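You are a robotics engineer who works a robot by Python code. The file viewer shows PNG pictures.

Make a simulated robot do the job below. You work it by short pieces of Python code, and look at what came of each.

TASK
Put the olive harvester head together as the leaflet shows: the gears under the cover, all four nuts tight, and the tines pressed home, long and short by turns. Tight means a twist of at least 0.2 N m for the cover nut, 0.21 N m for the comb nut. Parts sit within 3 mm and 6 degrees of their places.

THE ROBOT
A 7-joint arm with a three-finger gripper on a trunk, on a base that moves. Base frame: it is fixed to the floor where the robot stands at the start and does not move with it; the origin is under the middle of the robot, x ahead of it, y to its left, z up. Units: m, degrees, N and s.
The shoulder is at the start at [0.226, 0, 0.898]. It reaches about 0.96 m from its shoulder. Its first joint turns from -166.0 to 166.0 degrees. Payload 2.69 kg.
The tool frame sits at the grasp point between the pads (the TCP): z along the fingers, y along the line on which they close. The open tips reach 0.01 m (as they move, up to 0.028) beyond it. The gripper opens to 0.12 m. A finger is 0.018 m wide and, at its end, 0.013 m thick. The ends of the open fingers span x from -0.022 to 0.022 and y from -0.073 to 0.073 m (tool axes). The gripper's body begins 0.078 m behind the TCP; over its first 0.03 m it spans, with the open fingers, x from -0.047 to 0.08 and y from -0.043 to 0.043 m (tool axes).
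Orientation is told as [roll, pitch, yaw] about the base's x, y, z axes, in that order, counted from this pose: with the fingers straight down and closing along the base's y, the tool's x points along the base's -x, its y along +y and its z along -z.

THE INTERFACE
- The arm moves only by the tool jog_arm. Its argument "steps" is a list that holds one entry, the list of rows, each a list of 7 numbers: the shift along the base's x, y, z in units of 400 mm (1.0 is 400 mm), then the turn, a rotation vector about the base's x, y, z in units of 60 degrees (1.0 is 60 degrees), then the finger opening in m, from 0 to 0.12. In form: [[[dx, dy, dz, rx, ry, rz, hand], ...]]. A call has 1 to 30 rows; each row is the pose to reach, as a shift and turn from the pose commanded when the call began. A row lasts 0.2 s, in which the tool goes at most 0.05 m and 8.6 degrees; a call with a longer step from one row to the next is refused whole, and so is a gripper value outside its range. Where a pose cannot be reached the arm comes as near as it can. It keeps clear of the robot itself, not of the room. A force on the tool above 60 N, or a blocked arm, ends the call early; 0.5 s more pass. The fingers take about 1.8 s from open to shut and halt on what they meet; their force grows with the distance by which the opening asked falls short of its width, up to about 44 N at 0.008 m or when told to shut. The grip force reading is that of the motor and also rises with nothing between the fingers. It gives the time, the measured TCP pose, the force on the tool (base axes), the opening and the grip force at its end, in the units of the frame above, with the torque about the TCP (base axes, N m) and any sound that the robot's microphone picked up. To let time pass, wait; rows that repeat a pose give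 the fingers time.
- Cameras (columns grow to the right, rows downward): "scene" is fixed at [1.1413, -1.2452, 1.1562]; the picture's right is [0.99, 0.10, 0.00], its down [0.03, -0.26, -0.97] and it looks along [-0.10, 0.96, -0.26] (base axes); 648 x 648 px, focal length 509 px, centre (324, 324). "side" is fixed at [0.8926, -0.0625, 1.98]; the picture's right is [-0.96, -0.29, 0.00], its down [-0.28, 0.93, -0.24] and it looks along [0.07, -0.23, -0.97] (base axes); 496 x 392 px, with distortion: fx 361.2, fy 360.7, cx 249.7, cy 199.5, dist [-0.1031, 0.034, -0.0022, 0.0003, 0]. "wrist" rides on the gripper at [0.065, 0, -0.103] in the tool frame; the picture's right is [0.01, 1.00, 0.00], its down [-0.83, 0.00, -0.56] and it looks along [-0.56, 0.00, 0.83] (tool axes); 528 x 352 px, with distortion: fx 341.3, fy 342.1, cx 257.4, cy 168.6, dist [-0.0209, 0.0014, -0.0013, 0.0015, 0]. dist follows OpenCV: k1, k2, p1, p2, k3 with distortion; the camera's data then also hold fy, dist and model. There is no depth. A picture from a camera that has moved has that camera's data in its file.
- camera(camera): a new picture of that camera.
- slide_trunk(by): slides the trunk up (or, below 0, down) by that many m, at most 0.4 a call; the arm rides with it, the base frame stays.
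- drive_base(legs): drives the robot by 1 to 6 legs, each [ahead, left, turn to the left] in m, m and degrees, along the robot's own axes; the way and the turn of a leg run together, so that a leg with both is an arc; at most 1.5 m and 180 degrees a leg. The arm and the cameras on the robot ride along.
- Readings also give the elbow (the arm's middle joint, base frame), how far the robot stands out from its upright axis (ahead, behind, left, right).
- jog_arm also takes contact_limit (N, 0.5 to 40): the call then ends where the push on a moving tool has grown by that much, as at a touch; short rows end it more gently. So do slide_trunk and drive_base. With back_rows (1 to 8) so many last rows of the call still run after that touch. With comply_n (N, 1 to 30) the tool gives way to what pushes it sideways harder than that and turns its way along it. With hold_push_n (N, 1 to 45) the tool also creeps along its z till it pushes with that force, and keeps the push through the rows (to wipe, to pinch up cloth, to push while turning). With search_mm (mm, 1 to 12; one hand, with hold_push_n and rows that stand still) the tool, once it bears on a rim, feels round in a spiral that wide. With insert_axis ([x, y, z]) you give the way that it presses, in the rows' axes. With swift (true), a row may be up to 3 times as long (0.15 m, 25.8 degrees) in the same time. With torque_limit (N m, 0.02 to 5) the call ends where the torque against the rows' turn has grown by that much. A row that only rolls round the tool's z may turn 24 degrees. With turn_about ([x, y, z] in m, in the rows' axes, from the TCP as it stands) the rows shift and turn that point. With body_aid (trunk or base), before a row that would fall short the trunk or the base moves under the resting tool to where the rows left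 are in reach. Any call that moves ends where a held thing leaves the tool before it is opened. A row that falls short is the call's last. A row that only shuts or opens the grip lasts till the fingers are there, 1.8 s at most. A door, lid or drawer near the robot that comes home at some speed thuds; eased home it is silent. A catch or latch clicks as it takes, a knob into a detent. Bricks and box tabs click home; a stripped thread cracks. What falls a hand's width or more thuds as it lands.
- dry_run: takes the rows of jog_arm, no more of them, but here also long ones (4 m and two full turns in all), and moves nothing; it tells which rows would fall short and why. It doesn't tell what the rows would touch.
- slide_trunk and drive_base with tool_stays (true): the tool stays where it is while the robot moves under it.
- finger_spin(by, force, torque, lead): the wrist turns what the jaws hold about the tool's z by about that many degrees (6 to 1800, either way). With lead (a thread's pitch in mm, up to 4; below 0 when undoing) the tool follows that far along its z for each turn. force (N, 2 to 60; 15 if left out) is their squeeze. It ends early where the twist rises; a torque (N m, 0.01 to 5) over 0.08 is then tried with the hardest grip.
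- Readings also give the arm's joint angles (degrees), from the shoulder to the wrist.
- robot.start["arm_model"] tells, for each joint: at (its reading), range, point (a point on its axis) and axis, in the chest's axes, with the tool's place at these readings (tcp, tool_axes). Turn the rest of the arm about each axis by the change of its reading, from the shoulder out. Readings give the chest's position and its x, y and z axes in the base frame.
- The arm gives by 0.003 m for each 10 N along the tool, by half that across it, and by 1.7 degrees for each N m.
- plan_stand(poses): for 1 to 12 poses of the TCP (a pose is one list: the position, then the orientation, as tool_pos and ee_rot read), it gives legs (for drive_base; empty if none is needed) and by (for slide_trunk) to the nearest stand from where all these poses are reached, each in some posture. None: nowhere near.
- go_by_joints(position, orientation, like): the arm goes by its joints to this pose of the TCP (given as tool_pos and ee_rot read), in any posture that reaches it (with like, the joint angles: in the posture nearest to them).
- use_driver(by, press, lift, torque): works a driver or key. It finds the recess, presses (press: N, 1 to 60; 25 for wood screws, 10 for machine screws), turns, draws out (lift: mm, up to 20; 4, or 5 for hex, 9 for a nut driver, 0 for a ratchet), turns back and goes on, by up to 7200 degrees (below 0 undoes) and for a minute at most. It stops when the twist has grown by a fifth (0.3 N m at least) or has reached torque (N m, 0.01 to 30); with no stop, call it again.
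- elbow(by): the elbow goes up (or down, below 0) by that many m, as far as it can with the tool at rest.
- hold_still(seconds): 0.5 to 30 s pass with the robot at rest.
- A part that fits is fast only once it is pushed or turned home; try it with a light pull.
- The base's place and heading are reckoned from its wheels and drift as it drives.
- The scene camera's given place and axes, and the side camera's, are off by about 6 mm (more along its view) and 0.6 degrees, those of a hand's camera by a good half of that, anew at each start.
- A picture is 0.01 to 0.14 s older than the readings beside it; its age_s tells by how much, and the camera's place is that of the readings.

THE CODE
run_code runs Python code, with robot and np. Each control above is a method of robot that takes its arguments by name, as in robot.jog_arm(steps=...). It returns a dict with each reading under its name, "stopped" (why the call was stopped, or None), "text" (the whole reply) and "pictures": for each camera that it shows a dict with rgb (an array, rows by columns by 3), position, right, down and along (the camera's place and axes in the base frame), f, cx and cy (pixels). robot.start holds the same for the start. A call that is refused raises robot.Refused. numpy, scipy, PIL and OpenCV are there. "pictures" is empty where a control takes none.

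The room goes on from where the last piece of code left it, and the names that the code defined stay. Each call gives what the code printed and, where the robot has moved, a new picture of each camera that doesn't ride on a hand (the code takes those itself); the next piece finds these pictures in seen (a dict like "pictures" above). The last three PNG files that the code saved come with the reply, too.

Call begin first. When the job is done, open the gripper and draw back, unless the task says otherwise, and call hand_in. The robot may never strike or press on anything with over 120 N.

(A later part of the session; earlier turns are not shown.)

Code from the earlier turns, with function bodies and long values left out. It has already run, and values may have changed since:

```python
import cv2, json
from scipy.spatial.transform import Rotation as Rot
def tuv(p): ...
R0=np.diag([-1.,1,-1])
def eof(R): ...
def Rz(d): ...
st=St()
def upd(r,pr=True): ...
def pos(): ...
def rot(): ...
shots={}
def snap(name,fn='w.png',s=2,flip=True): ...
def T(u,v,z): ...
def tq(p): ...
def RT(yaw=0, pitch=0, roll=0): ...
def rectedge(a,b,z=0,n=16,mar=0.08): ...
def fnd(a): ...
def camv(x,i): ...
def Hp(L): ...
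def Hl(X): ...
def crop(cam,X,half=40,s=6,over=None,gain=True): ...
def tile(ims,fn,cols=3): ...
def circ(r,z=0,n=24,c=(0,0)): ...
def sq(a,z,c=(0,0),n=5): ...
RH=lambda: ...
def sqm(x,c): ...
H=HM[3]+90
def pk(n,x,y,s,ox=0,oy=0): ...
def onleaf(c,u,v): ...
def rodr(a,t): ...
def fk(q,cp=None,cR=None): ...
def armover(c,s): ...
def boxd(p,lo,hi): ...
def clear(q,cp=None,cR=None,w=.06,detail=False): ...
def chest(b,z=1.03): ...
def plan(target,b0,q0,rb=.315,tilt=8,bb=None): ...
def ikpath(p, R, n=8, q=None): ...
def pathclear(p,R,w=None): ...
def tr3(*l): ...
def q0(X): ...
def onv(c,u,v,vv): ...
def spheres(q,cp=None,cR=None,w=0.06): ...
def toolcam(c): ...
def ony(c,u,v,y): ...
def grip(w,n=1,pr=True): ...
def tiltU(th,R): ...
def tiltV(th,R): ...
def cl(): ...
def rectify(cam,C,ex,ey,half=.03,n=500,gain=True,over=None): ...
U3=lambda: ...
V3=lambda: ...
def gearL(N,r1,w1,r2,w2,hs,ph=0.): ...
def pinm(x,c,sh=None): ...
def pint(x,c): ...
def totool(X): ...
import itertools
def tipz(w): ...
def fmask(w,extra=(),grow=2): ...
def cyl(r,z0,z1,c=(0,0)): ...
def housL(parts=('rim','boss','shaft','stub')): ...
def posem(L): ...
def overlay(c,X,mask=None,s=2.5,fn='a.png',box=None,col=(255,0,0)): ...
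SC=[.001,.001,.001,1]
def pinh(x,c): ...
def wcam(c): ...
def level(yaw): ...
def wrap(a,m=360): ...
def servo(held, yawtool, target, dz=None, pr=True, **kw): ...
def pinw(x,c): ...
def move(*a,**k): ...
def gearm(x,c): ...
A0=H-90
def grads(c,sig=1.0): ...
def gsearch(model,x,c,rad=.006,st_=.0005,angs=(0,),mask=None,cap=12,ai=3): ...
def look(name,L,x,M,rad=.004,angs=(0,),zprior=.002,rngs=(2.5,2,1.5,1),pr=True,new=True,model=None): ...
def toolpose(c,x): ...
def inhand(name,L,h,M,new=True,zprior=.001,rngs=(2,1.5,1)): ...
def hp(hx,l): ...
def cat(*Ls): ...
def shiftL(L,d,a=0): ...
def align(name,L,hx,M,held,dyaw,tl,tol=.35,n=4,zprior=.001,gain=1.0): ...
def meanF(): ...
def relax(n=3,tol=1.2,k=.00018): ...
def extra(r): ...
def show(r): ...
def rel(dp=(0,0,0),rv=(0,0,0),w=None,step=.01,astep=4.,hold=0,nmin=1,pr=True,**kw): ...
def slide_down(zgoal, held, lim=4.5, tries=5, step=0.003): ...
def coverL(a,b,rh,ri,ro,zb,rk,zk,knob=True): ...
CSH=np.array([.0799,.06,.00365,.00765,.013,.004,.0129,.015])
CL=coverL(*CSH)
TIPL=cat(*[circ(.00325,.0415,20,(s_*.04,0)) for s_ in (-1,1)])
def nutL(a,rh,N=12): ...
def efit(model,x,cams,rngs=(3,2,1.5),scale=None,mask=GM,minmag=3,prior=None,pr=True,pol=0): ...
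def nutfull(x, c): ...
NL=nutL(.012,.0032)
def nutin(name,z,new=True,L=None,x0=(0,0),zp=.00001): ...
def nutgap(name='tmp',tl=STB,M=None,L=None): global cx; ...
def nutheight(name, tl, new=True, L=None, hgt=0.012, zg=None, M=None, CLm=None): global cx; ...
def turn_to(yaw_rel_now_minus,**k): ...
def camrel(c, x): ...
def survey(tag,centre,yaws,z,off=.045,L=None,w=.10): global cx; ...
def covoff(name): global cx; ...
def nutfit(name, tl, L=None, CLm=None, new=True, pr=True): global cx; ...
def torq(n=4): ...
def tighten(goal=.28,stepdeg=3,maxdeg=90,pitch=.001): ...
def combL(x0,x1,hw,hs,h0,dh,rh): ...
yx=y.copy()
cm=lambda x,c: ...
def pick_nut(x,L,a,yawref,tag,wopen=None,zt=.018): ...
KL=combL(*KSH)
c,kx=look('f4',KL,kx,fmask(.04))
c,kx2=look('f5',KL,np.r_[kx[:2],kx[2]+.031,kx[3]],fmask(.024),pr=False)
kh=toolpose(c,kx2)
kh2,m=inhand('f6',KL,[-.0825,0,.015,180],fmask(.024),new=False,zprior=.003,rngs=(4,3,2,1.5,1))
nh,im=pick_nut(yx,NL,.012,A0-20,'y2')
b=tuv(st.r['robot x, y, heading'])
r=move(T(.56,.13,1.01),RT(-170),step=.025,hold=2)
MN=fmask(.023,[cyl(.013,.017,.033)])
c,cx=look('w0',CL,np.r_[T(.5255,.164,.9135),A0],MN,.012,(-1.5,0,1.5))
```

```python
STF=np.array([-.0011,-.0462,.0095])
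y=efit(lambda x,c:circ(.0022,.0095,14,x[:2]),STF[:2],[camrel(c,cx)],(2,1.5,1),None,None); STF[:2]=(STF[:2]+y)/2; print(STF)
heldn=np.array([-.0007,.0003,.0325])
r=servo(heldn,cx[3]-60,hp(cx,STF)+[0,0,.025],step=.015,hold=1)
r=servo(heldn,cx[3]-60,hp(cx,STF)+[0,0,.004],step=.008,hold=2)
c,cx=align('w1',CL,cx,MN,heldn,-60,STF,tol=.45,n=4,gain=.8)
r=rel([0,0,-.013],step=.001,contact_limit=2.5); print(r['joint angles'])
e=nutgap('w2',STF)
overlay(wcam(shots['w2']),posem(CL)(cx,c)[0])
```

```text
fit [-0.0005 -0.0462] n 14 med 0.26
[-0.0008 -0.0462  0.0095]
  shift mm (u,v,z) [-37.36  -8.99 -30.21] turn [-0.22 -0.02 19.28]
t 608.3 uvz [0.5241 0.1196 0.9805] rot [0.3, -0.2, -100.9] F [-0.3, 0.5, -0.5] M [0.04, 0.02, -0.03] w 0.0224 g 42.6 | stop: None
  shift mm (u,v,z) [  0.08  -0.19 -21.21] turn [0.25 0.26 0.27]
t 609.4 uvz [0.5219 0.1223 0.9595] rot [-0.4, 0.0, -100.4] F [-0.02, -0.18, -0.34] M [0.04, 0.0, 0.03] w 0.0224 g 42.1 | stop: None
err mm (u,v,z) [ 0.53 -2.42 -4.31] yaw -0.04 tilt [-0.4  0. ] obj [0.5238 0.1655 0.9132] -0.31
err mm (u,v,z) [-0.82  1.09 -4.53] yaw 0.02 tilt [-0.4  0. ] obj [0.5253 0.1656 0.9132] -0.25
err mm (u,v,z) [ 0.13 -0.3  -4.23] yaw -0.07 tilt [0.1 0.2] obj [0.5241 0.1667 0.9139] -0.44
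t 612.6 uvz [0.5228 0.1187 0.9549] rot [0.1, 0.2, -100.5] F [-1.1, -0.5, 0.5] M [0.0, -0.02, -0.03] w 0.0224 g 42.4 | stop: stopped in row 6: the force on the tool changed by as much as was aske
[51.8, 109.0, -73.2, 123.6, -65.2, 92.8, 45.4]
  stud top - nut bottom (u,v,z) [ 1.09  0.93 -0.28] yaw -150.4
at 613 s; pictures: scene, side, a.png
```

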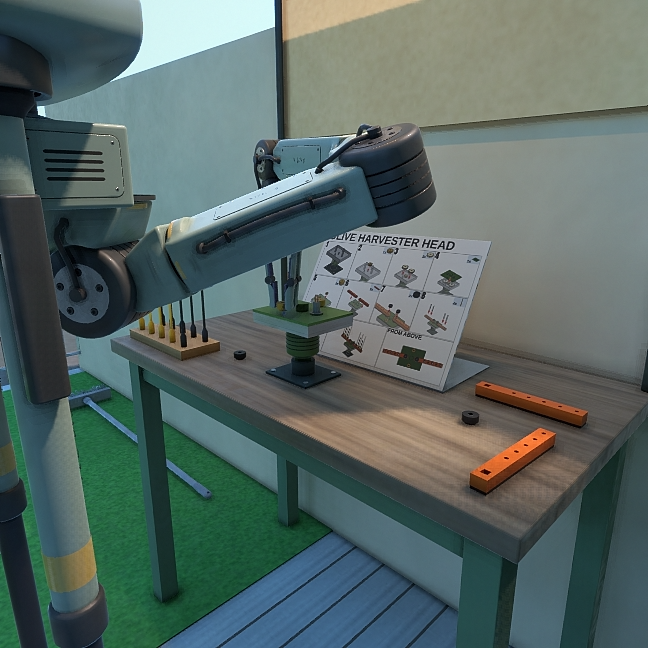

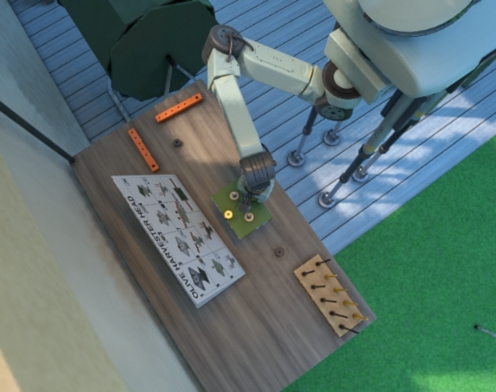

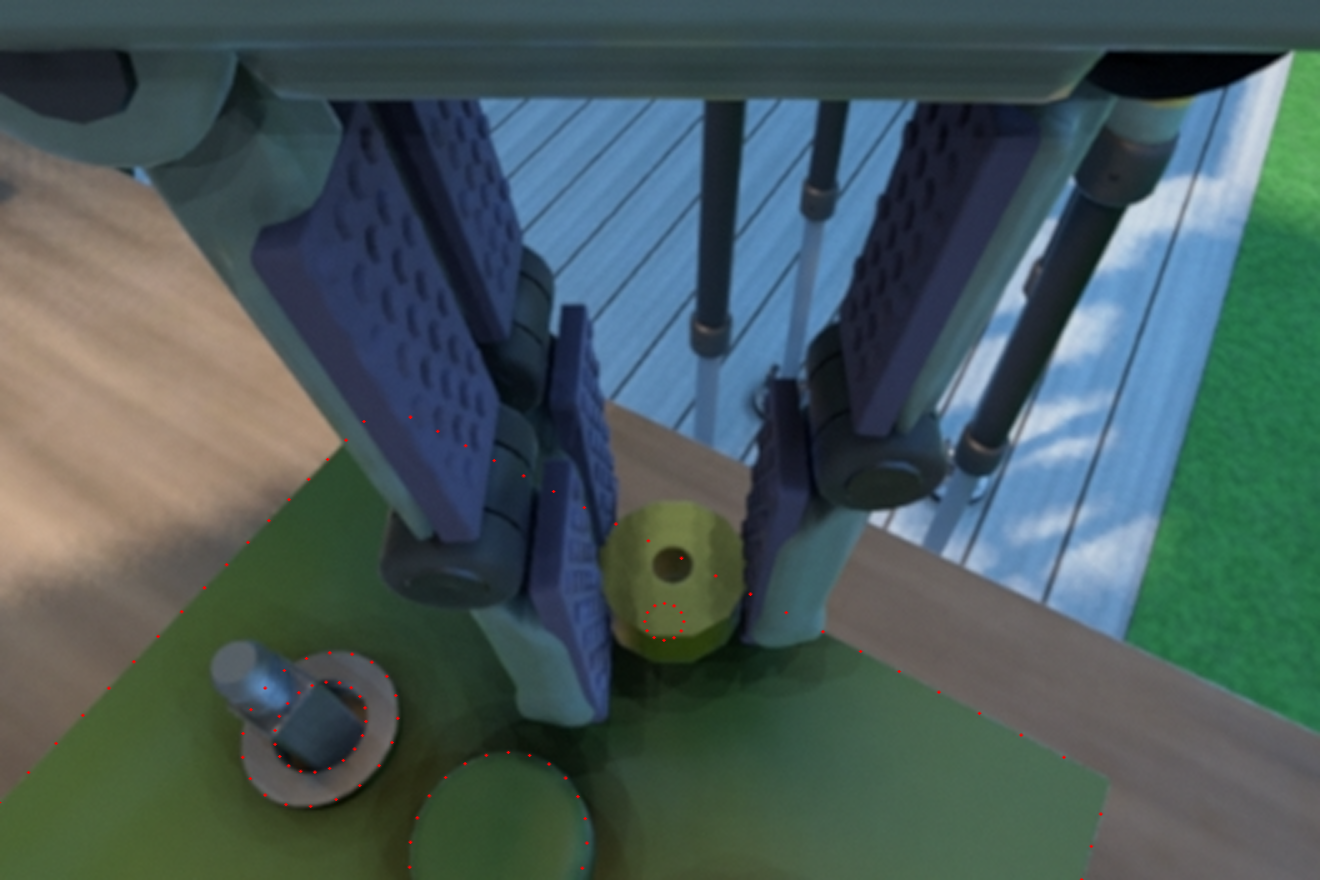

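```python
def seek(tl,deep=2.5,n=5,lim=2.5,L=None,M=None,down=.007):
    for i in range(n):
        e=nutgap('w3',tl,M,L)
        if e[2]>deep: return e
        if np.linalg.norm(e[:2])>.4:
            rel(np.r_[e[:2]/1000*.8,0],hold=1,pr=False); e=nutgap('w3',tl,M,L)
            if np.linalg.norm(e[:2])>.8: continue
        r=rel([0,0,-down],step=.001,contact_limit=lim)
    return nutgap('w3',tl,M,L)
e=seek(STF)
```

```text
stud top - nut bottom (u,v,z) [ 1.12  0.9  -0.34] yaw -150.4
  stud top - nut bottom (u,v,z) [-0.65 -0.86 -0.17] yaw -150.4
  stud top - nut bottom (u,v,z) [-0.66 -0.86 -0.14] yaw -150.4
  stud top - nut bottom (u,v,z) [ 0.09 -0.12  0.03] yaw -150.4
t 615.4 uvz [0.5222 0.1193 0.9538] rot [0.1, 0.3, -100.5] F [0.1, 0.4, -0.4] M [0.03, -0.01, -0.01] w 0.0224 g 42.2 | stop: stopped in row 4: the force on the tool changed by as much as was aske
  stud top - nut bottom (u,v,z) [0.15 0.51 1.85] yaw -150.4
  stud top - nut bottom (u,v,z) [0.45 0.41 1.2 ] yaw -150.4
t 617.5 uvz [0.5238 0.1203 0.9512] rot [0.2, 0.2, -100.5] F [4.2, 1.0, 0.2] M [-0.04, -0.04, 0.0] w 0.0224 g 42.6 | stop: stopped in row 5: the force on the tool changed by as much as was aske
  stud top - nut bottom (u,v,z) [-0.03 -0.2   4.72] yaw -150.4
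at 617 s; pictures: scene, side
```

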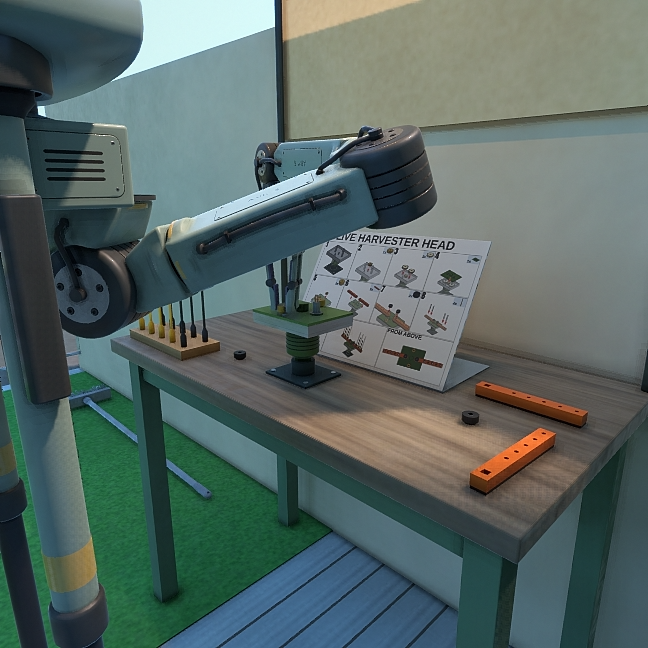

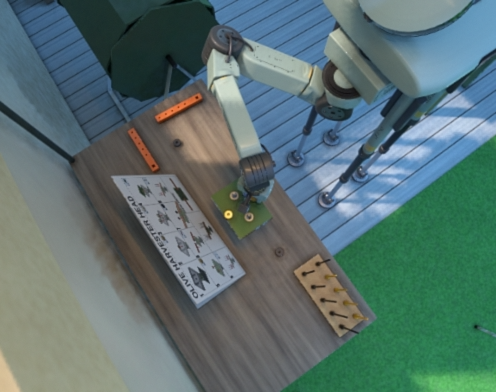

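```python
relax()
r=rel([0,0,-.003],step=.001,contact_limit=3)
ta=rot()@(heldn*[1,1,0])
r=rel(rv=[0,0,-120],astep=8,hold_push_n=4,torque_limit=.15,turn_about=list(map(float,ta))); print(r['joint angles'])
e=nutgap('w4',STF)
relax(2)
r=rel([0,0,.003],step=.0005,hold=2,contact_limit=7); 
e=nutgap('w5',STF)
```

```text
F [ 0.32 -0.18 -2.88]
t 621.2 uvz [0.5238 0.1203 0.9512] rot [0.1, 0.3, -100.5] F [-0.3, -0.4, 0.5] M [0.01, -0.01, -0.01] w 0.0224 g 43.2 | stop: stopped in row 3: the force on the tool changed by as much as was aske
t 624.7 uvz [0.5248 0.1202 0.9506] rot [0.0, -0.1, 139.3] F [-0.6, 3.1, 3.2] M [0.04, 0.0, 0.03] w 0.0224 g 42.8 | stop: None
[56.3, 124.9, -81.1, 123.7, -55.9, 77.7, 157.0]
  stud top - nut bottom (u,v,z) [-0.71  0.34  4.74] yaw 89.4
  F [-0.54  1.18  3.17]
t 628.7 uvz [0.5247 0.1202 0.9506] rot [0.0, 0.0, 139.4] F [0.6, 2.77, -2.89] M [0.04, -0.05, -0.05] w 0.0224 g 43.1 | stop: None
  stud top - nut bottom (u,v,z) [-0.55  0.21  4.92] yaw 89.5
at 629 s; pictures: scene, side
```

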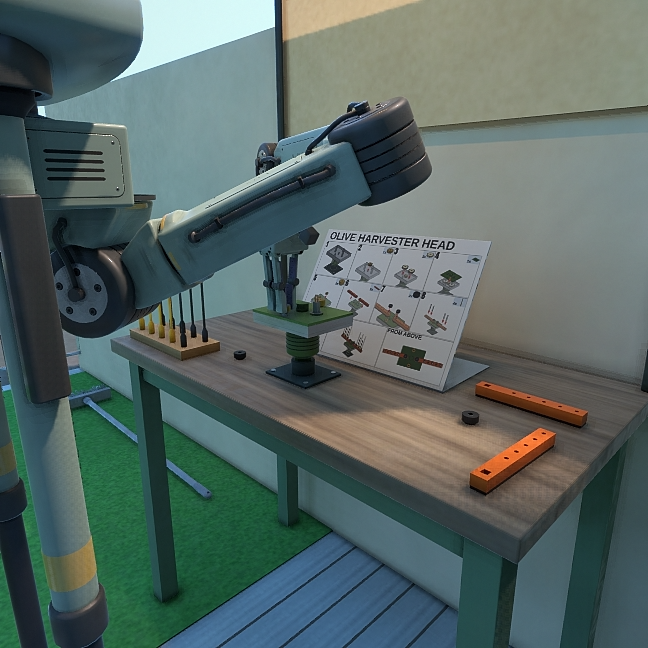

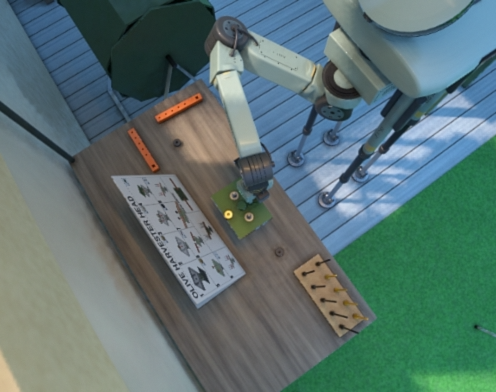

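```python
def nutstate(name,ax,L=None,CLm=None,hg=.018):
    # returns nut centre in the tool frame, its turn in the tool, height of its top over the cover
    global cx
    L=NL if L is None else L
    c,cx=look(name,CL if CLm is None else CLm,cx,fmask(st.r['width'],[cyl(.016,.015,.035)]),pr=False)
    tc=toolcam(c); m=lambda x,c:(x[:3]+L[0]@Rz(x[3]).T,L[1]@Rz(x[3]).T)
    x=gsearch(m,[0,0,hg,0],tc,.004,angs=range(-15,15,3),cap=6); x=efit(m,x,[tc],(2,1.5,1),SC,None,minmag=1.5,prior=[.01,.01,.00001,10],pr=False)
    P_=c['tp']+c['tR']@x[:3]; o=c['position']; w=P_-o; a=hp(cx,[ax[0],ax[1],0])
    t=((a-o)[:2]@w[:2])/(w[:2]@w[:2]); X=o+t*w
    return c['tR'].T@(X-c['tp']),wrap(x[3],30),X[2]-cx[2],np.linalg.norm((X-a)[:2])
def stroke(ax,yaw0,deg=90,a=.012,L=None,CLm=None,pitch=.001,tl=.12,sq=.0045,turn=True,hz=.0175):
    wo=2*a+.007
    rel(w=wo,pr=False)
    back=(yaw0-(eof(rot())[2]-H))%360
    if back>300: back-=360
    if abs(back)>1: rel(rv=[0,0,back],astep=20,hold=1,pr=False)
    h=np.array([0,.0003,hz])
    for i in range(3):
        t,tn,hh,miss=nutstate('z',ax,L,CLm,hz); d=t-h
        ee=eof(rot()); tilt=np.hypot(*ee[:2])
        if i==2 or (abs(d[0])<.0007 and abs(d[1])<.0007 and abs(d[2])<.0015 and abs(tn)<5 and tilt<.7): break
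        rv=Rot.from_matrix(level(ee[2])@rot().T).as_rotvec(degrees=True)*(.7 if tilt>.4 else 0)
        rel(rot()@(d*.8),rv+[0,0,-tn if abs(tn)>3 else 0],hold=1,pr=False)
    if not turn: return t,tn,hh
    rel(w=2*a-sq,hold=1,pr=False); y0=eof(rot())[2]
    r=rel([0,0,-pitch*deg/360],[0,0,-deg],astep=8,torque_limit=tl,pr=False)
    did=(y0-eof(rot())[2])%360
    print('top %.1f miss %.1f | off'%(hh*1000,miss*1000),(d*1000).round(1),'tn %.0f | turned %.0f'%(tn,did),'F',r['contact_force'],'M',r['moment'],'g',r['grasp_force'],r['stopped'] and r['stopped'][:60])
    return r,did
tot=120
for k in range(20):
    r,did=stroke(STF,-165); tot+=did
    if r['stopped']: break
print(tot)
```

```text
top 18.5 miss 0.1 | off [-0.1  1.   0.3] tn 2 | turned 90 F [3.4, -0.3, 0.7] M [0.0, -0.03, 0.02] g 11.2 None
top 18.3 miss 0.0 | off [-0.1  0.2  1.4] tn 3 | turned 90 F [3.2, 0.7, 3.3] M [0.02, -0.07, 0.05] g 11.7 None
top 18.0 miss 0.1 | off [0.1 0.5 0.8] tn 1 | turned 90 F [3.0, -1.3, -0.2] M [-0.04, -0.13, -0.02] g 12.0 None
top 17.8 miss 0.0 | off [ 0.3  0.  -0.8] tn 2 | turned 90 F [2.4, 3.0, -0.6] M [0.04, -0.02, -0.01] g 10.9 None
top 17.6 miss 0.1 | off [0.5 0.3 1. ] tn -1 | turned 90 F [3.7, 0.9, 0.3] M [0.05, -0.13, 0.05] g 11.3 None
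top 17.4 miss 0.1 | off [-0.2  0.1  0. ] tn 3 | turned 90 F [3.5, -0.4, 0.8] M [0.04, -0.09, 0.04] g 11.5 None
top 17.3 miss 0.2 | off [ 0.4  0.3 -0.7] tn 4 | turned 90 F [3.4, 1.4, -0.5] M [0.05, -0.05, 0.04] g 12.0 None
top 16.9 miss 0.1 | off [-0.3  0.1 -0.1] tn -2 | turned 90 F [2.2, 3.0, 0.9] M [0.08, -0.12, 0.0] g 10.8 None
top 16.6 miss 0.1 | off [ 0.2 -0.4  0. ] tn 1 | turned 90 F [-0.2, 1.2, -0.4] M [0.01, -0.03, 0.01] g 11.6 None
top 16.7 miss 0.1 | off [-0.2  0.3  1.1] tn -0 | turned 90 F [2.4, -0.5, 0.3] M [-0.05, -0.03, 0.0] g 11.5 None
top 16.6 miss 0.1 | off [-0.   0.5  0.2] tn -1 | turned 90 F [0.1, 2.1, 2.8] M [-0.01, -0.04, 0.05] g 12.3 None
top 15.6 miss 0.0 | off [-0.  -0.4  0.6] tn 0 | turned 90 F [2.2, 1.5, -0.2] M [-0.07, -0.03, 0.01] g 11.3 None
top 16.1 miss 0.0 | off [0.3 0.3 0.9] tn 1 | turned 90 F [-0.1, -0.8, 0.8] M [0.08, -0.06, 0.04] g 11.7 None
top 15.9 miss 0.0 | off [ 0.3  0.5 -0.8] tn -3 | turned 90 F [4.9, 1.2, 0.2] M [0.01, -0.06, 0.03] g 11.4 None
top 15.7 miss 0.0 | off [ 0.1  0.5 -0.5] tn -2 | turned 85 F [0.2, 1.2, 0.5] M [-0.01, -0.06, -0.03] g 11.6 stopped in row 12: the torque grew by the amount asked; the 
1467.1000000000004
at 738 s; pictures: scene, side
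```

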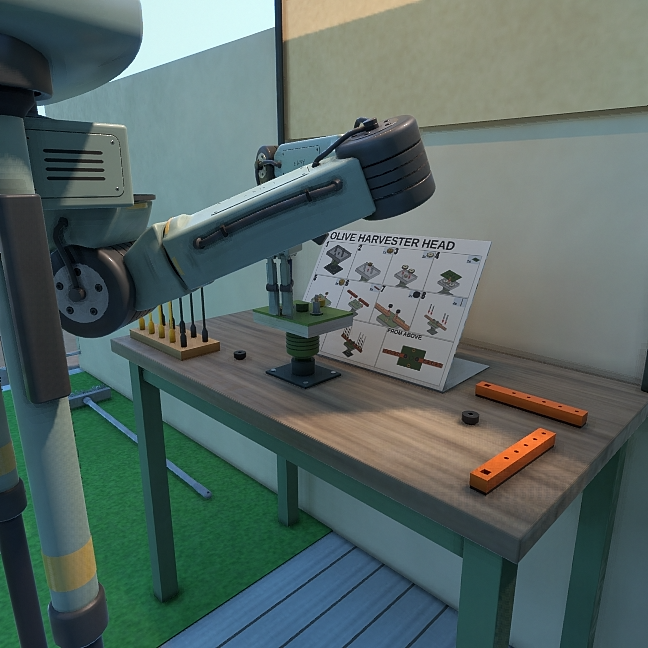

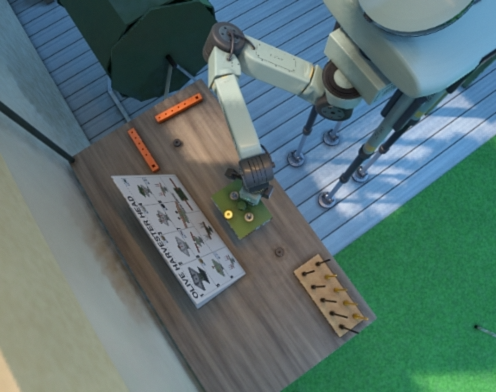

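```python
def nutang(L=None,hz=.0175):
    L=NL if L is None else L
    c=snap('z2',None); tc=toolcam(c); keep=np.abs(L[0][:,1])<.0085; L2=(L[0][keep],L[1][keep]); m=lambda x,c:(x[:3]+L2[0]@Rz(x[3]).T,L2[1]@Rz(x[3]).T)
    best=None
    x=gsearch(m,[0,0,hz,0],tc,.003,angs=np.arange(-14,15,2),cap=6); x=efit(m,x,[tc],(2,1.5,1),SC,None,minmag=1.5,prior=[.01,.01,.00001,10],pr=False)
    return x[3]
t,tn,hh=stroke(STF,-165,turn=False); print(t,tn,hh)
r=rel(w=.014,hold=2); relax(2)
print('in tool',round(nutang(),1),'yaw',st.r['ee_rot'][2])
for i in range(14):
    t0=st.r['t']; r=rel([0,0,-.00002],[0,0,-6],astep=6,pr=False); m1=r['moment'][2]; t1=r['t']
    m2=robot.hold_still(seconds=.5)
    print(i,'yaw',r['ee_rot'][2],'Mz',m1,'dt',round(t1-t0,1),'| later',m2['moment'][2],round(m2['t']-t1,1),'in tool',round(nutang(),1),'F',r['contact_force']); upd(m2,False)
    if m1>.30: break
```

```text
[-0.0002  0.0002  0.0184] -3.760783296866528 0.014887123609494401
t 742.2 uvz [0.5234 0.1193 0.9477] rot [0.1, 0.3, -129.0] F [-0.71, -0.31, 0.43] M [-0.04, 0.02, -0.06] w 0.0229 g 42.3 | stop: None
  F [-0.63 -0.26  0.47]
in tool -3.9 yaw -129.0
0 yaw -134.7 Mz 0.15 dt 0.6 | later 0.05 0.5 in tool -2.6 F [-3.3, 0.7, 0.3]
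1 yaw -140.8 Mz 0.13 dt 0.5 | later 0.11 0.5 in tool -5.2 F [-2.5, 0.0, 0.0]
2 yaw -146.8 Mz 0.15 dt 0.6 | later 0.06 0.5 in tool -5.8 F [-0.1, 0.5, 0.7]
3 yaw -152.7 Mz 0.15 dt 0.5 | later 0.07 0.5 in tool -7.4 F [0.1, 0.7, -0.1]
4 yaw -158.6 Mz 0.17 dt 0.5 | later 0.1 0.5 in tool -3.5 F [-0.8, 3.0, 0.9]
5 yaw -164.4 Mz 0.18 dt 0.5 | later 0.13 0.5 in tool -3.3 F [-0.3, 2.5, 0.9]
6 yaw -170.6 Mz 0.24 dt 0.5 | later 0.1 0.5 in tool -6.0 F [2.7, 3.6, -0.6]
7 yaw -176.8 Mz 0.24 dt 0.5 | later 0.1 0.5 in tool -0.8 F [2.9, 3.5, -0.3]
8 yaw 177.2 Mz 0.18 dt 0.5 | later 0.08 0.5 in tool -8.7 F [2.8, 1.0, 0.3]
9 yaw 171.5 Mz 0.25 dt 0.6 | later 0.12 0.5 in tool -9.4 F [2.7, 1.0, -1.4]
10 yaw 165.6 Mz 0.29 dt 0.6 | later 0.14 0.5 in tool -10.4 F [2.0, 1.3, 0.7]
11 yaw 159.3 Mz 0.36 dt 0.5 | later 0.12 0.5 in tool 15.2 F [3.1, 0.4, 4.6]
at 755 s; pictures: scene, side
```

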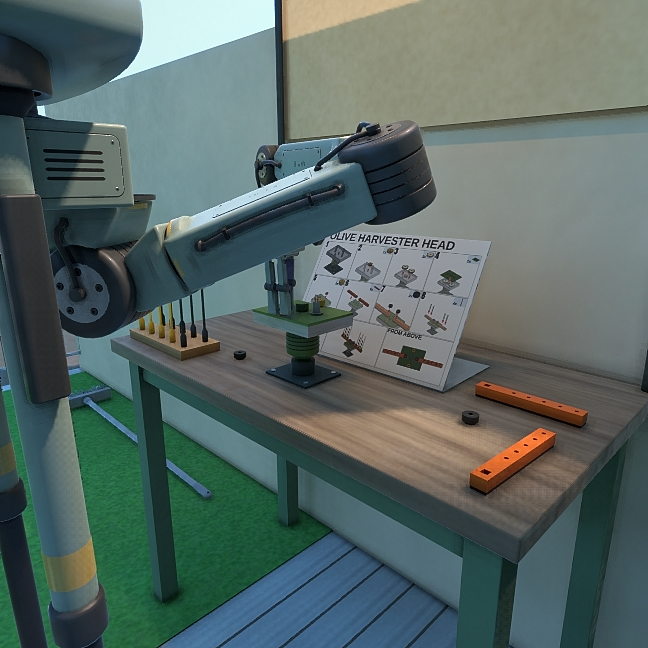

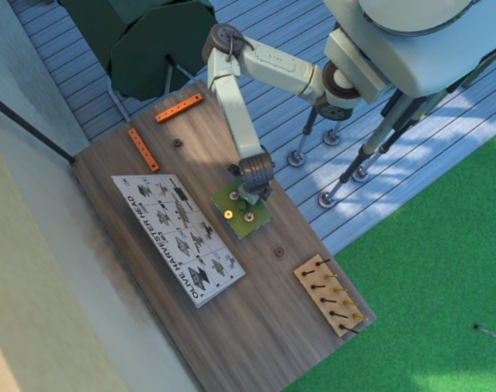

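```python
def nutangle(ax,ztop=.015,L=None,CLm=None,n=2):
    L=NL if L is None else L; out=[]
    for i in range(n):
        c,x_=look('z3',CL if CLm is None else CLm,cx,fmask(st.r['width'],[cyl(.016,.015,.035)]),pr=False); cr=camrel(c,x_)
        m=posem(L); y=gsearch(m,[ax[0],ax[1],ztop,0],cr,.001,angs=np.arange(-15,15,2),cap=6)
        def m2(x,c): return posem((L[0]*x[4],L[1]))(x,c)
        y=efit(m2,np.r_[y,1],[cr],(2,1.5,1),SC+[.02],None,minmag=1.5,prior=[.01,.01,.00001,10,.05],pr=False); out.append(wrap(y[3],30))
    return np.round(out,1)
t,tn,hh=stroke(STF,-180,turn=False); print('top',hh,'angle',nutangle(STF))
for k in range(3):
    r=rel(w=.014,hold=1,pr=False); y0=st.r['ee_rot'][2]
    r=rel(rv=[0,0,-10],astep=1.5,torque_limit=.25,pr=False); print('turned',round(wrap(y0-r['ee_rot'][2]),1),'M',r['moment'],r['stopped'])
    r=rel(w=.031,hold=1,pr=False); print('   angle',nutangle(STF))
    r=rel(rv=[0,0,wrap(y0-r['ee_rot'][2])],hold=1,pr=False)
```

```text
top 0.014887354659172458 angle [-0.8 -0.6]
turned 1.6 M [0.09, 0.01, -0.13] stopped in row 3: the torque grew by the amount asked; the commanded pose is now the measured one
   angle [-0.3 -0.4]
turned 0.8 M [0.03, -0.01, -0.14] stopped in row 3: the torque grew by the amount asked; the commanded pose is now the measured one
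   angle [-0.8 -0.8]
turned 0.9 M [0.02, 0.04, -0.17] stopped in row 3: the torque grew by the amount asked; the commanded pose is now the measured one
   angle [-1. -1.]
at 768 s; pictures: scene, side
```

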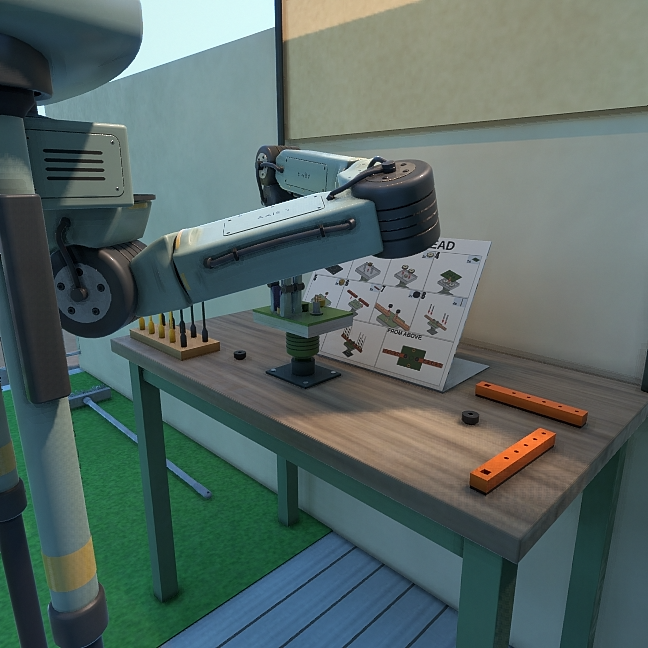

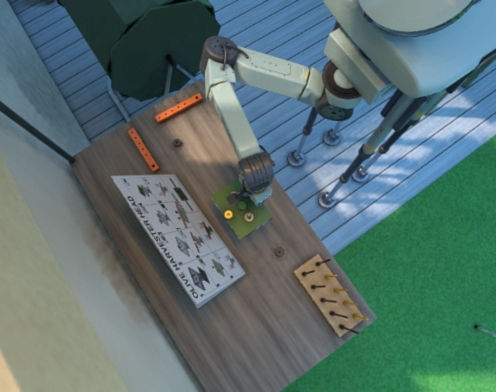

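```python
def proof(ax,goal=.3,L=None,CLm=None,a=.012,ztop=.015,nmax=8):
    a0=nutangle(ax,ztop,L,CLm); rel(w=2*a-.010,hold=1,pr=False); y0=st.r['ee_rot'][2]; log=[st.r['moment'][2]]
    for i in range(nmax):
        r=rel(rv=[0,0,-1.5],pr=False); log.append(r['moment'][2])
        if log[-1]>=goal: break
    tn=wrap(y0-r['ee_rot'][2]); rel(w=2*a+.007,hold=1,pr=False); a1=nutangle(ax,ztop,L,CLm)
    print('Mz',log,'tool turned',round(tn,1),'nut angle',a0,'->',a1); return tn
tn=proof(STF)
```

```text
Mz [-0.01, 0.3] tool turned 0.6 nut angle [-1. -1.] -> [-1.8 -1.8]
at 770 s; pictures: scene, side
```

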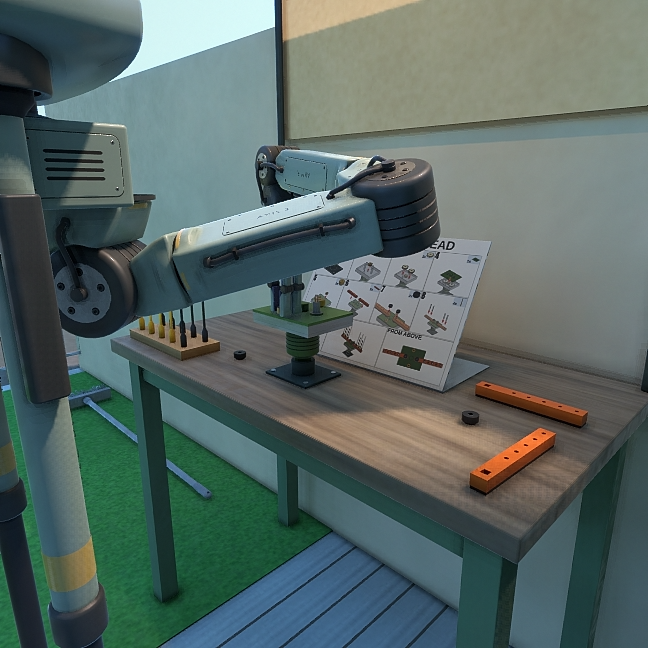

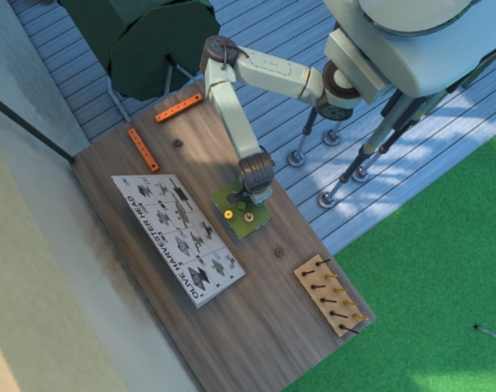

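```python
r=rel([0,0,.075],step=.015,pr=False)
r=move(T(.80,.18,1.02),RT(-220),w=.042,step=.035,astep=8,pr=False)
r=move(T(.915,.30,.95),RT(-270),step=.025,astep=8,pr=False)
r=move(T(.925,.32,.88),RT(-270),step=.02,hold=2); cl()
hk=np.array([-.075,0,.012])
c,kx=look('m0',KL,np.r_[T(.837,.321,.8025),A0],fmask(.042),.008,(-2,-1,0,1,2)); print(tq(kx),kx[3]-A0)
def pick_comb(kx,tag,dy):
    servo(hk,kx[3]+dy,kx[:3]+[0,0,.025],step=.012,hold=2,pr=False)
    c,kx=look(tag+'a',KL,kx,fmask(.042),pr=False); print(toolpose(c,kx))
    r=servo(hk,kx[3]+dy,kx[:3],step=.004,contact_limit=3,pr=False); show(r)
    c,kx=align(tag+'b',KL,kx,fmask(.042),hk,dy,[0,0,0],tol=1.2,n=2,gain=.8)
    e0=eof(rot()); rel(w=.029,pr=False); rel(w=.012,hold=2); kh=toolpose(c,kx); print('tilt at grasp',e0)
    rel([0,0,.04],step=.008)
    return kh
def combin(name,h,new=True):
    tc=toolcam(snap(name,None) if new else shots[name])
    def m(x,c):
        Q=Rz(x[3])@Rot.from_euler('y',x[4],degrees=True).as_matrix()@R0; return x[:3]+KL[0]@Q.T,KL[1]@Q.T
    x=efit(m,h,[tc],(3,2,1.5,1),SC+[.5],fmask(.024,grow=1),prior=[.02,.02,.02,20,5]); return x,m
kh=pick_comb(kx,'m1',180)
kh,m=combin('m2',np.r_[kh[:3],180,0]); overlay(toolcam(shots['m2']),m(kh,0)[0])
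```

```text
t 777.7 uvz [0.9225 0.3163 0.8784] rot [0.0, 0.1, 139.8] F [-0.45, 0.47, -0.22] M [0.0, -0.01, 0.01] w 0.042 g 0.1 | stop: None
  q [62.2, 100.7, -92.7, 66.8, -79.3, 91.7, 94.4] elb [ 0.9141 -0.0439  1.0953] tcp [0.9225 0.3163 0.8784] {}
fit [  1.3346  -0.3784   0.8018 -40.5086] n 71 med 0.15
[0.8407 0.3249 0.8018] -0.3791078018644072
[  -0.0764    0.0006    0.0384 -179.5251]
t 780.7 uvz [0.9165 0.3235 0.8143] rot [0.1, 0.3, 139.4] F [0.5, 0.4, 1.2] M [0.0, -0.01, -0.02] w 0.042 g 0.0 | stop: None
err mm (u,v,z) [-1.56  0.54  0.02] yaw 0.12 tilt [0.1 0.3] obj [0.8401 0.3247 0.8019] -0.35
err mm (u,v,z) [-0.62 -0.37  0.76] yaw 0.13 tilt [0.1 0.2] obj [0.8386 0.3258 0.8015] -0.34
t 783.6 uvz [0.9142 0.3255 0.8131] rot [0.1, 0.2, 139.4] F [0.15, -0.23, -0.13] M [0.05, 0.02, 0.0] w 0.0241 g 43.5 | stop: None
tilt at grasp [  0.1   0.2 139.4]
t 785.1 uvz [0.9146 0.3245 0.8562] rot [0.0, 0.2, 139.4] F [0.5, 0.5, -1.2] M [0.01, 0.01, 0.03] w 0.0241 g 43.7 | stop: None
fit [ -0.0758  -0.0005   0.0115 180.2418   0.2919] n 62 med 0.24
at 785 s; pictures: scene, side, a.png
```

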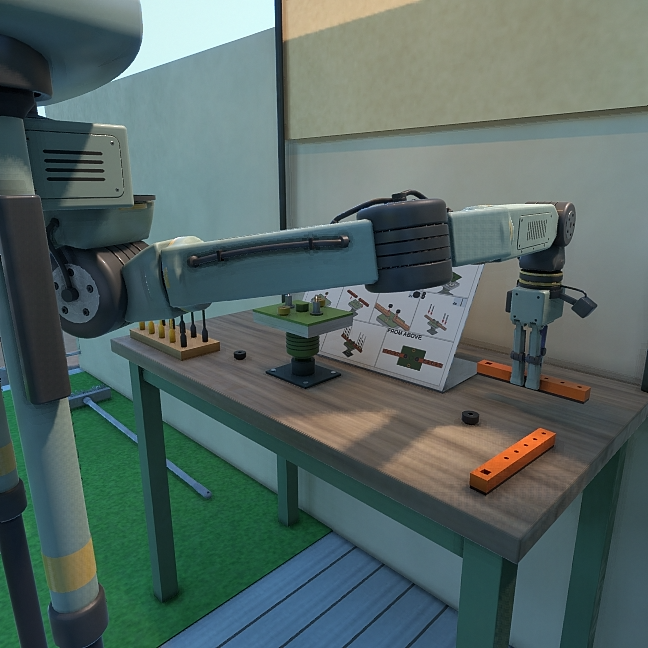

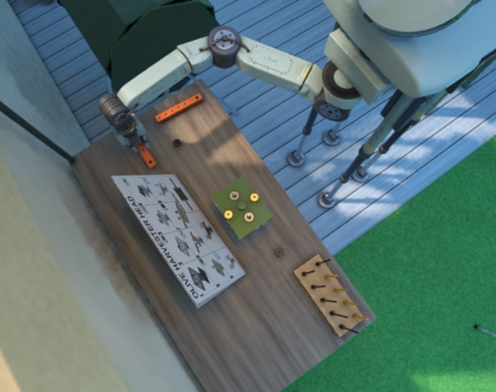

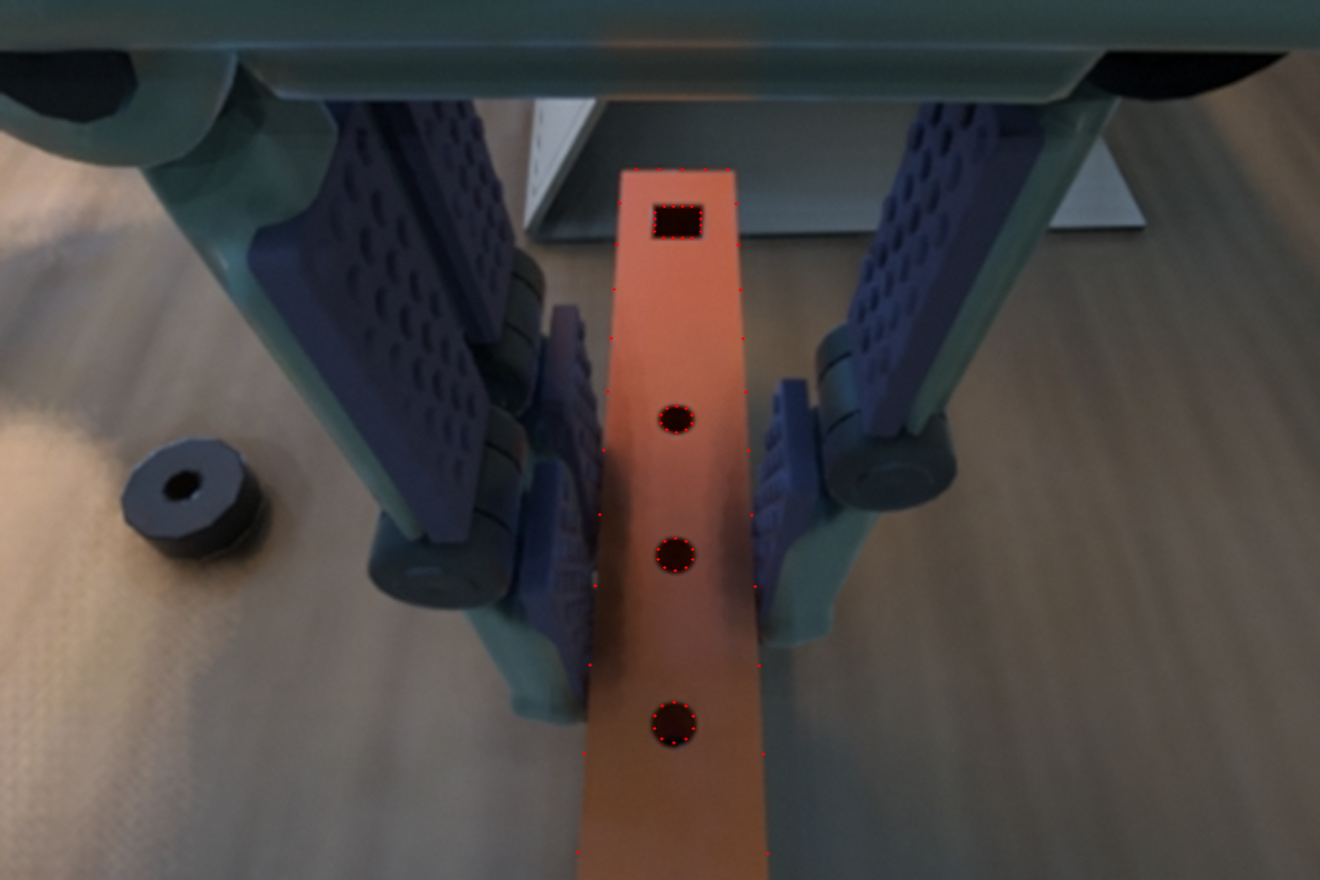

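```python
SHR=np.array([.0390,.0007,0]); SHL=np.array([-.0410,.0009,0])
aF=nutangle(STF,n=1) if False else -1.8
AL=cat(CL,shiftL(NL,[STF[0],STF[1],.0149],-1.8),shiftL(NL,[-.0008,.0479,.0149],-5.0),shiftL(TIPL,[-.001,.0008,-.0041]))
def boxp(xs,ys,zs): return np.array(list(itertools.product(xs,ys,zs)),float)
def combmask(kh): return fmask(.024,[boxp((kh[0]-.018,.045),(-.0135,.0135),(kh[2]-.001,kh[2]+.021))],grow=1)
heldK=np.r_[kh[:2],kh[2]+.020]; MK=combmask(kh)
r=move(T(.92,.26,.95),step=.02,pr=False)
r=move(T(.86,.17,1.02),step=.02,pr=False)
r=servo(heldK,cx[3]+kh[3],hp(cx,SHR)+[0,0,.0374+.035],step=.02,hold=1); cl()
c,cx=look('m3',AL,cx,MK,.005); print(tq(cx),cx[3]-A0)
r=servo(heldK,cx[3]+kh[3],hp(cx,SHR)+[0,0,.0374+.005],step=.008,hold=2); cl()
c,cx=align('m4',AL,cx,MK,heldK,kh[3]-.15,SHR+[0,0,.0374],tol=.5,n=3,gain=.8)
kh2,m=combin('m4',kh,new=False)
overlay(c,posem(AL)(cx,c)[0],MK)
```

```text
shift mm (u,v,z) [-218.92    1.29   -1.15] turn [-0.07 -0.08  0.68]
t 791.1 uvz [0.6397 0.1685 1.0185] rot [0.1, 0.2, 139.7] F [0.9, -0.6, -0.8] M [0.02, -0.02, -0.01] w 0.0241 g 43.3 | stop: None
  q [65.5, 114.1, -71.2, 111.2, -60.6, 97.5, 141.7] elb [ 0.8969 -0.0747  1.1894] tcp [0.6397 0.1685 1.0185] {}
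fit [  0.9894  -0.2949   0.9143 -41.5268] n 10 med 0.13
[0.523  0.1663 0.9143] -1.397349157182994
  shift mm (u,v,z) [ -1.91  -4.53 -30.28] turn [ 0.21  0.09 -0.98]
t 792.4 uvz [0.6366 0.1659 0.9886] rot [-0.2, -0.3, 138.7] F [0.19, 0.11, -1.48] M [-0.01, -0.02, 0.0] w 0.0241 g 43.8 | stop: None
  q [66.0, 111.8, -73.1, 114.8, -63.2, 94.8, 144.4] elb [ 0.9051 -0.0735  1.1778] tcp [0.6366 0.1659 0.9886] {}
err mm (u,v,z) [ 2.73 -1.25 -5.73] yaw 0.3 tilt [-0.2 -0.3] obj [0.5244 0.1668 0.9144] -0.96
err mm (u,v,z) [-0.09  0.34 -6.4 ] yaw 0.05 tilt [-0.2 -0.3] obj [0.5235 0.1664 0.9144] -1.22
fit [ -0.0758  -0.0005   0.0115 180.2559   0.2828] n 62 med 0.24
at 793 s; pictures: scene, side, a.png
```

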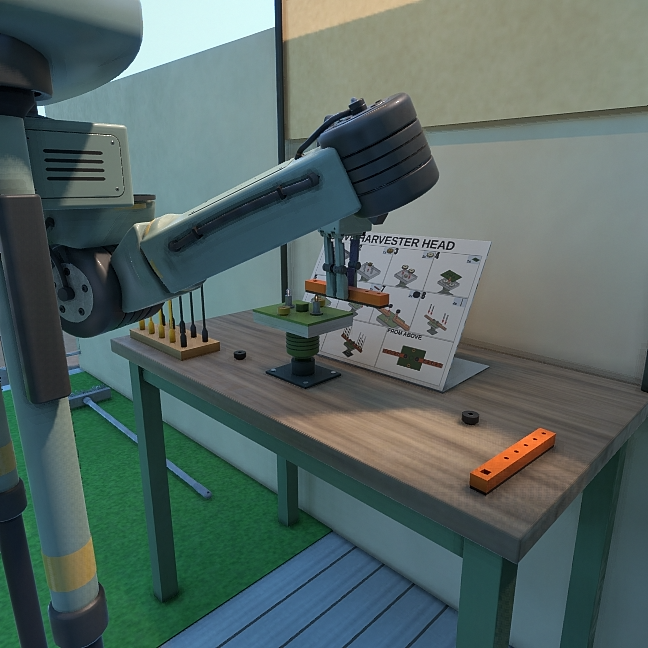

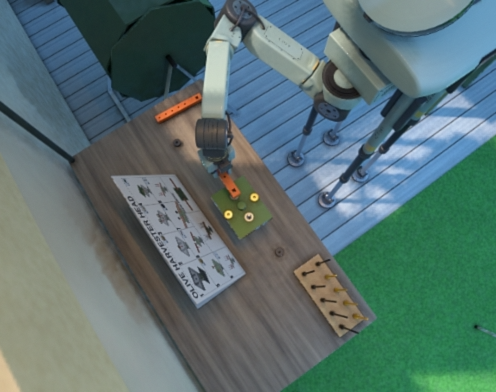

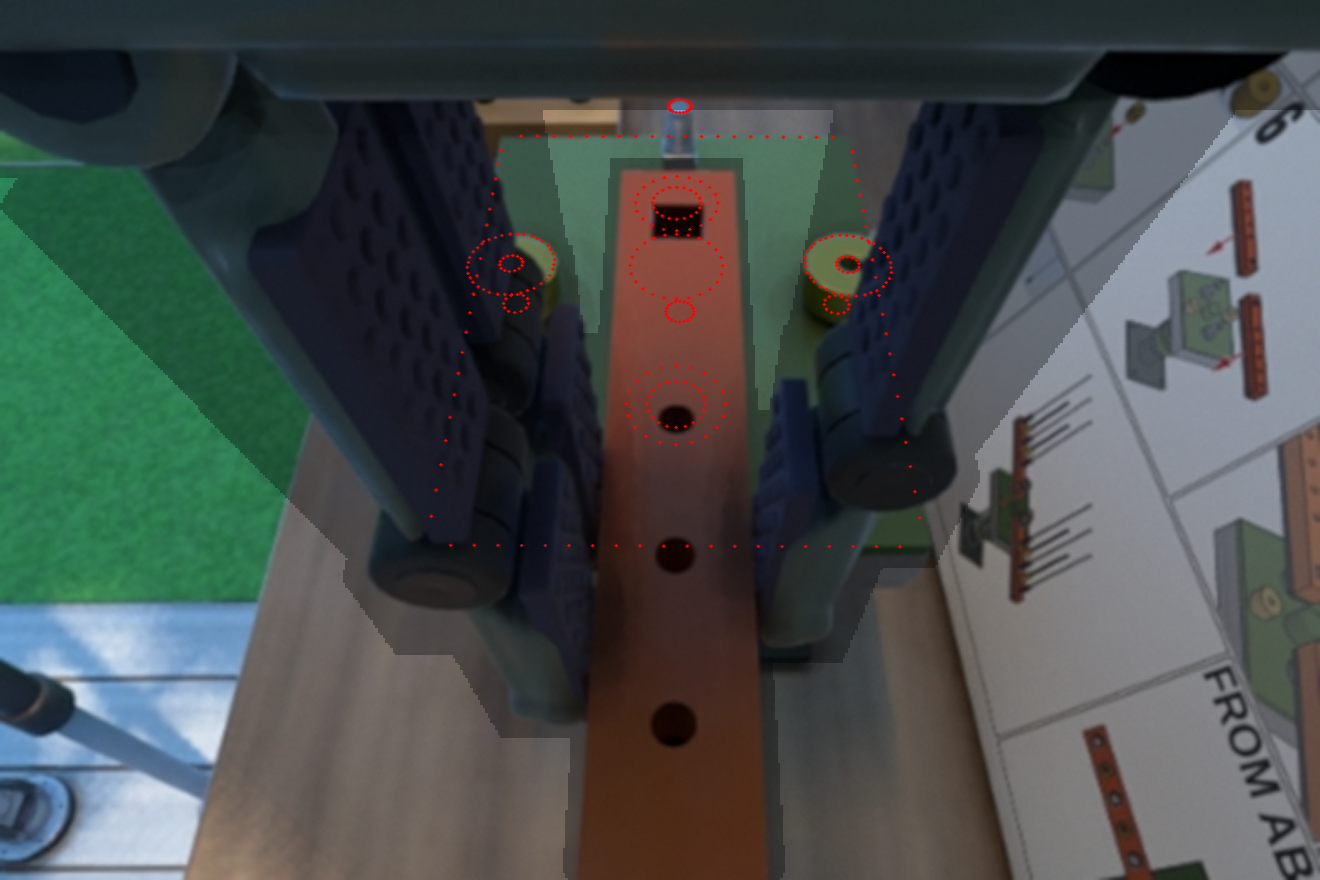

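```python
def polymask(polys,grow=2):
    m=np.ones((352,528),np.uint8)
    for p in polys: cv2.fillPoly(m,[np.round((np.array(p,float)+.5)/2.5-.5).astype(np.int32)],0)
    return np.ascontiguousarray(cv2.erode(m,np.ones((2*grow+1,2*grow+1),np.uint8))[::-1,::-1])
F24=[(0,0),(1320,0),(1320,55),(1240,95),(1120,100),(950,410),(958,480),(885,512),(835,610),(835,645),(765,648),(755,560),(782,378),(815,378),(818,340),(850,320),(923,97),(472,97),(515,250),(545,275),(548,305),(578,305),(602,450),(585,722),(512,720),(465,610),(370,590),(378,510),(140,170),(0,140)]
MK=polymask([F24,[(618,168),(738,168),(770,880),(578,880)]],1)
def vis_cover():
    L=[rectedge(CSH[0],CSH[1],0,40,.02)]+[circ(CSH[4],.004,20,(s_*.04,0)) for s_ in (-1,1)]+[circ(.0129,.015,24)]
    return cat(*L)
AL=cat(vis_cover(),shiftL(NL,[STF[0],STF[1],.0149],-1.8),shiftL(NL,[-.0008,.0479,.0149],-5.0),shiftL(TIPL,[-.001,.0008,-.0041]))
YAWC=A0-.35; YP=20
def look(name,L,x,M,rad=.004,angs=(0,),zprior=.002,rngs=(2.5,2,1.5,1),pr=True,new=True,model=None):
    c=wcam(snap(name,None) if new else shots[name]); model=model or posem(L)
    x=gsearch(model,x,c,rad,.0005,angs,M)
    return c,efit(model,x,[c],rngs,SC,M,pr=pr,prior=[.02,.02,zprior,YP])
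cx=np.r_[T(.524,.166,.9135),YAWC]
c,cx=look('m4',AL,cx,MK,new=False); print(tq(cx),cx[3]-A0)
c,cx=align('m5',AL,cx,MK,heldK,kh[3]-.15,SHR+[0,0,.0374],tol=.5,n=3,gain=.8)
overlay(c,posem(AL)(cx,c)[0],MK,s=4,box=(600,100,1600,1000))
```

```text
fit [  0.9902  -0.295    0.9144 -40.8786] n 124 med 0.25
[0.5236 0.1667 0.9144] -0.7491182247280861
err mm (u,v,z) [ 0.08  0.95 -6.36] yaw 0.55 tilt [-0.2 -0.3] obj [0.5237 0.1667 0.9145] -0.71
err mm (u,v,z) [ 0.27 -0.12 -6.41] yaw 0.3 tilt [-0.2 -0.3] obj [0.5253 0.166  0.9142] -0.46
at 794 s; pictures: scene, side, a.png
```

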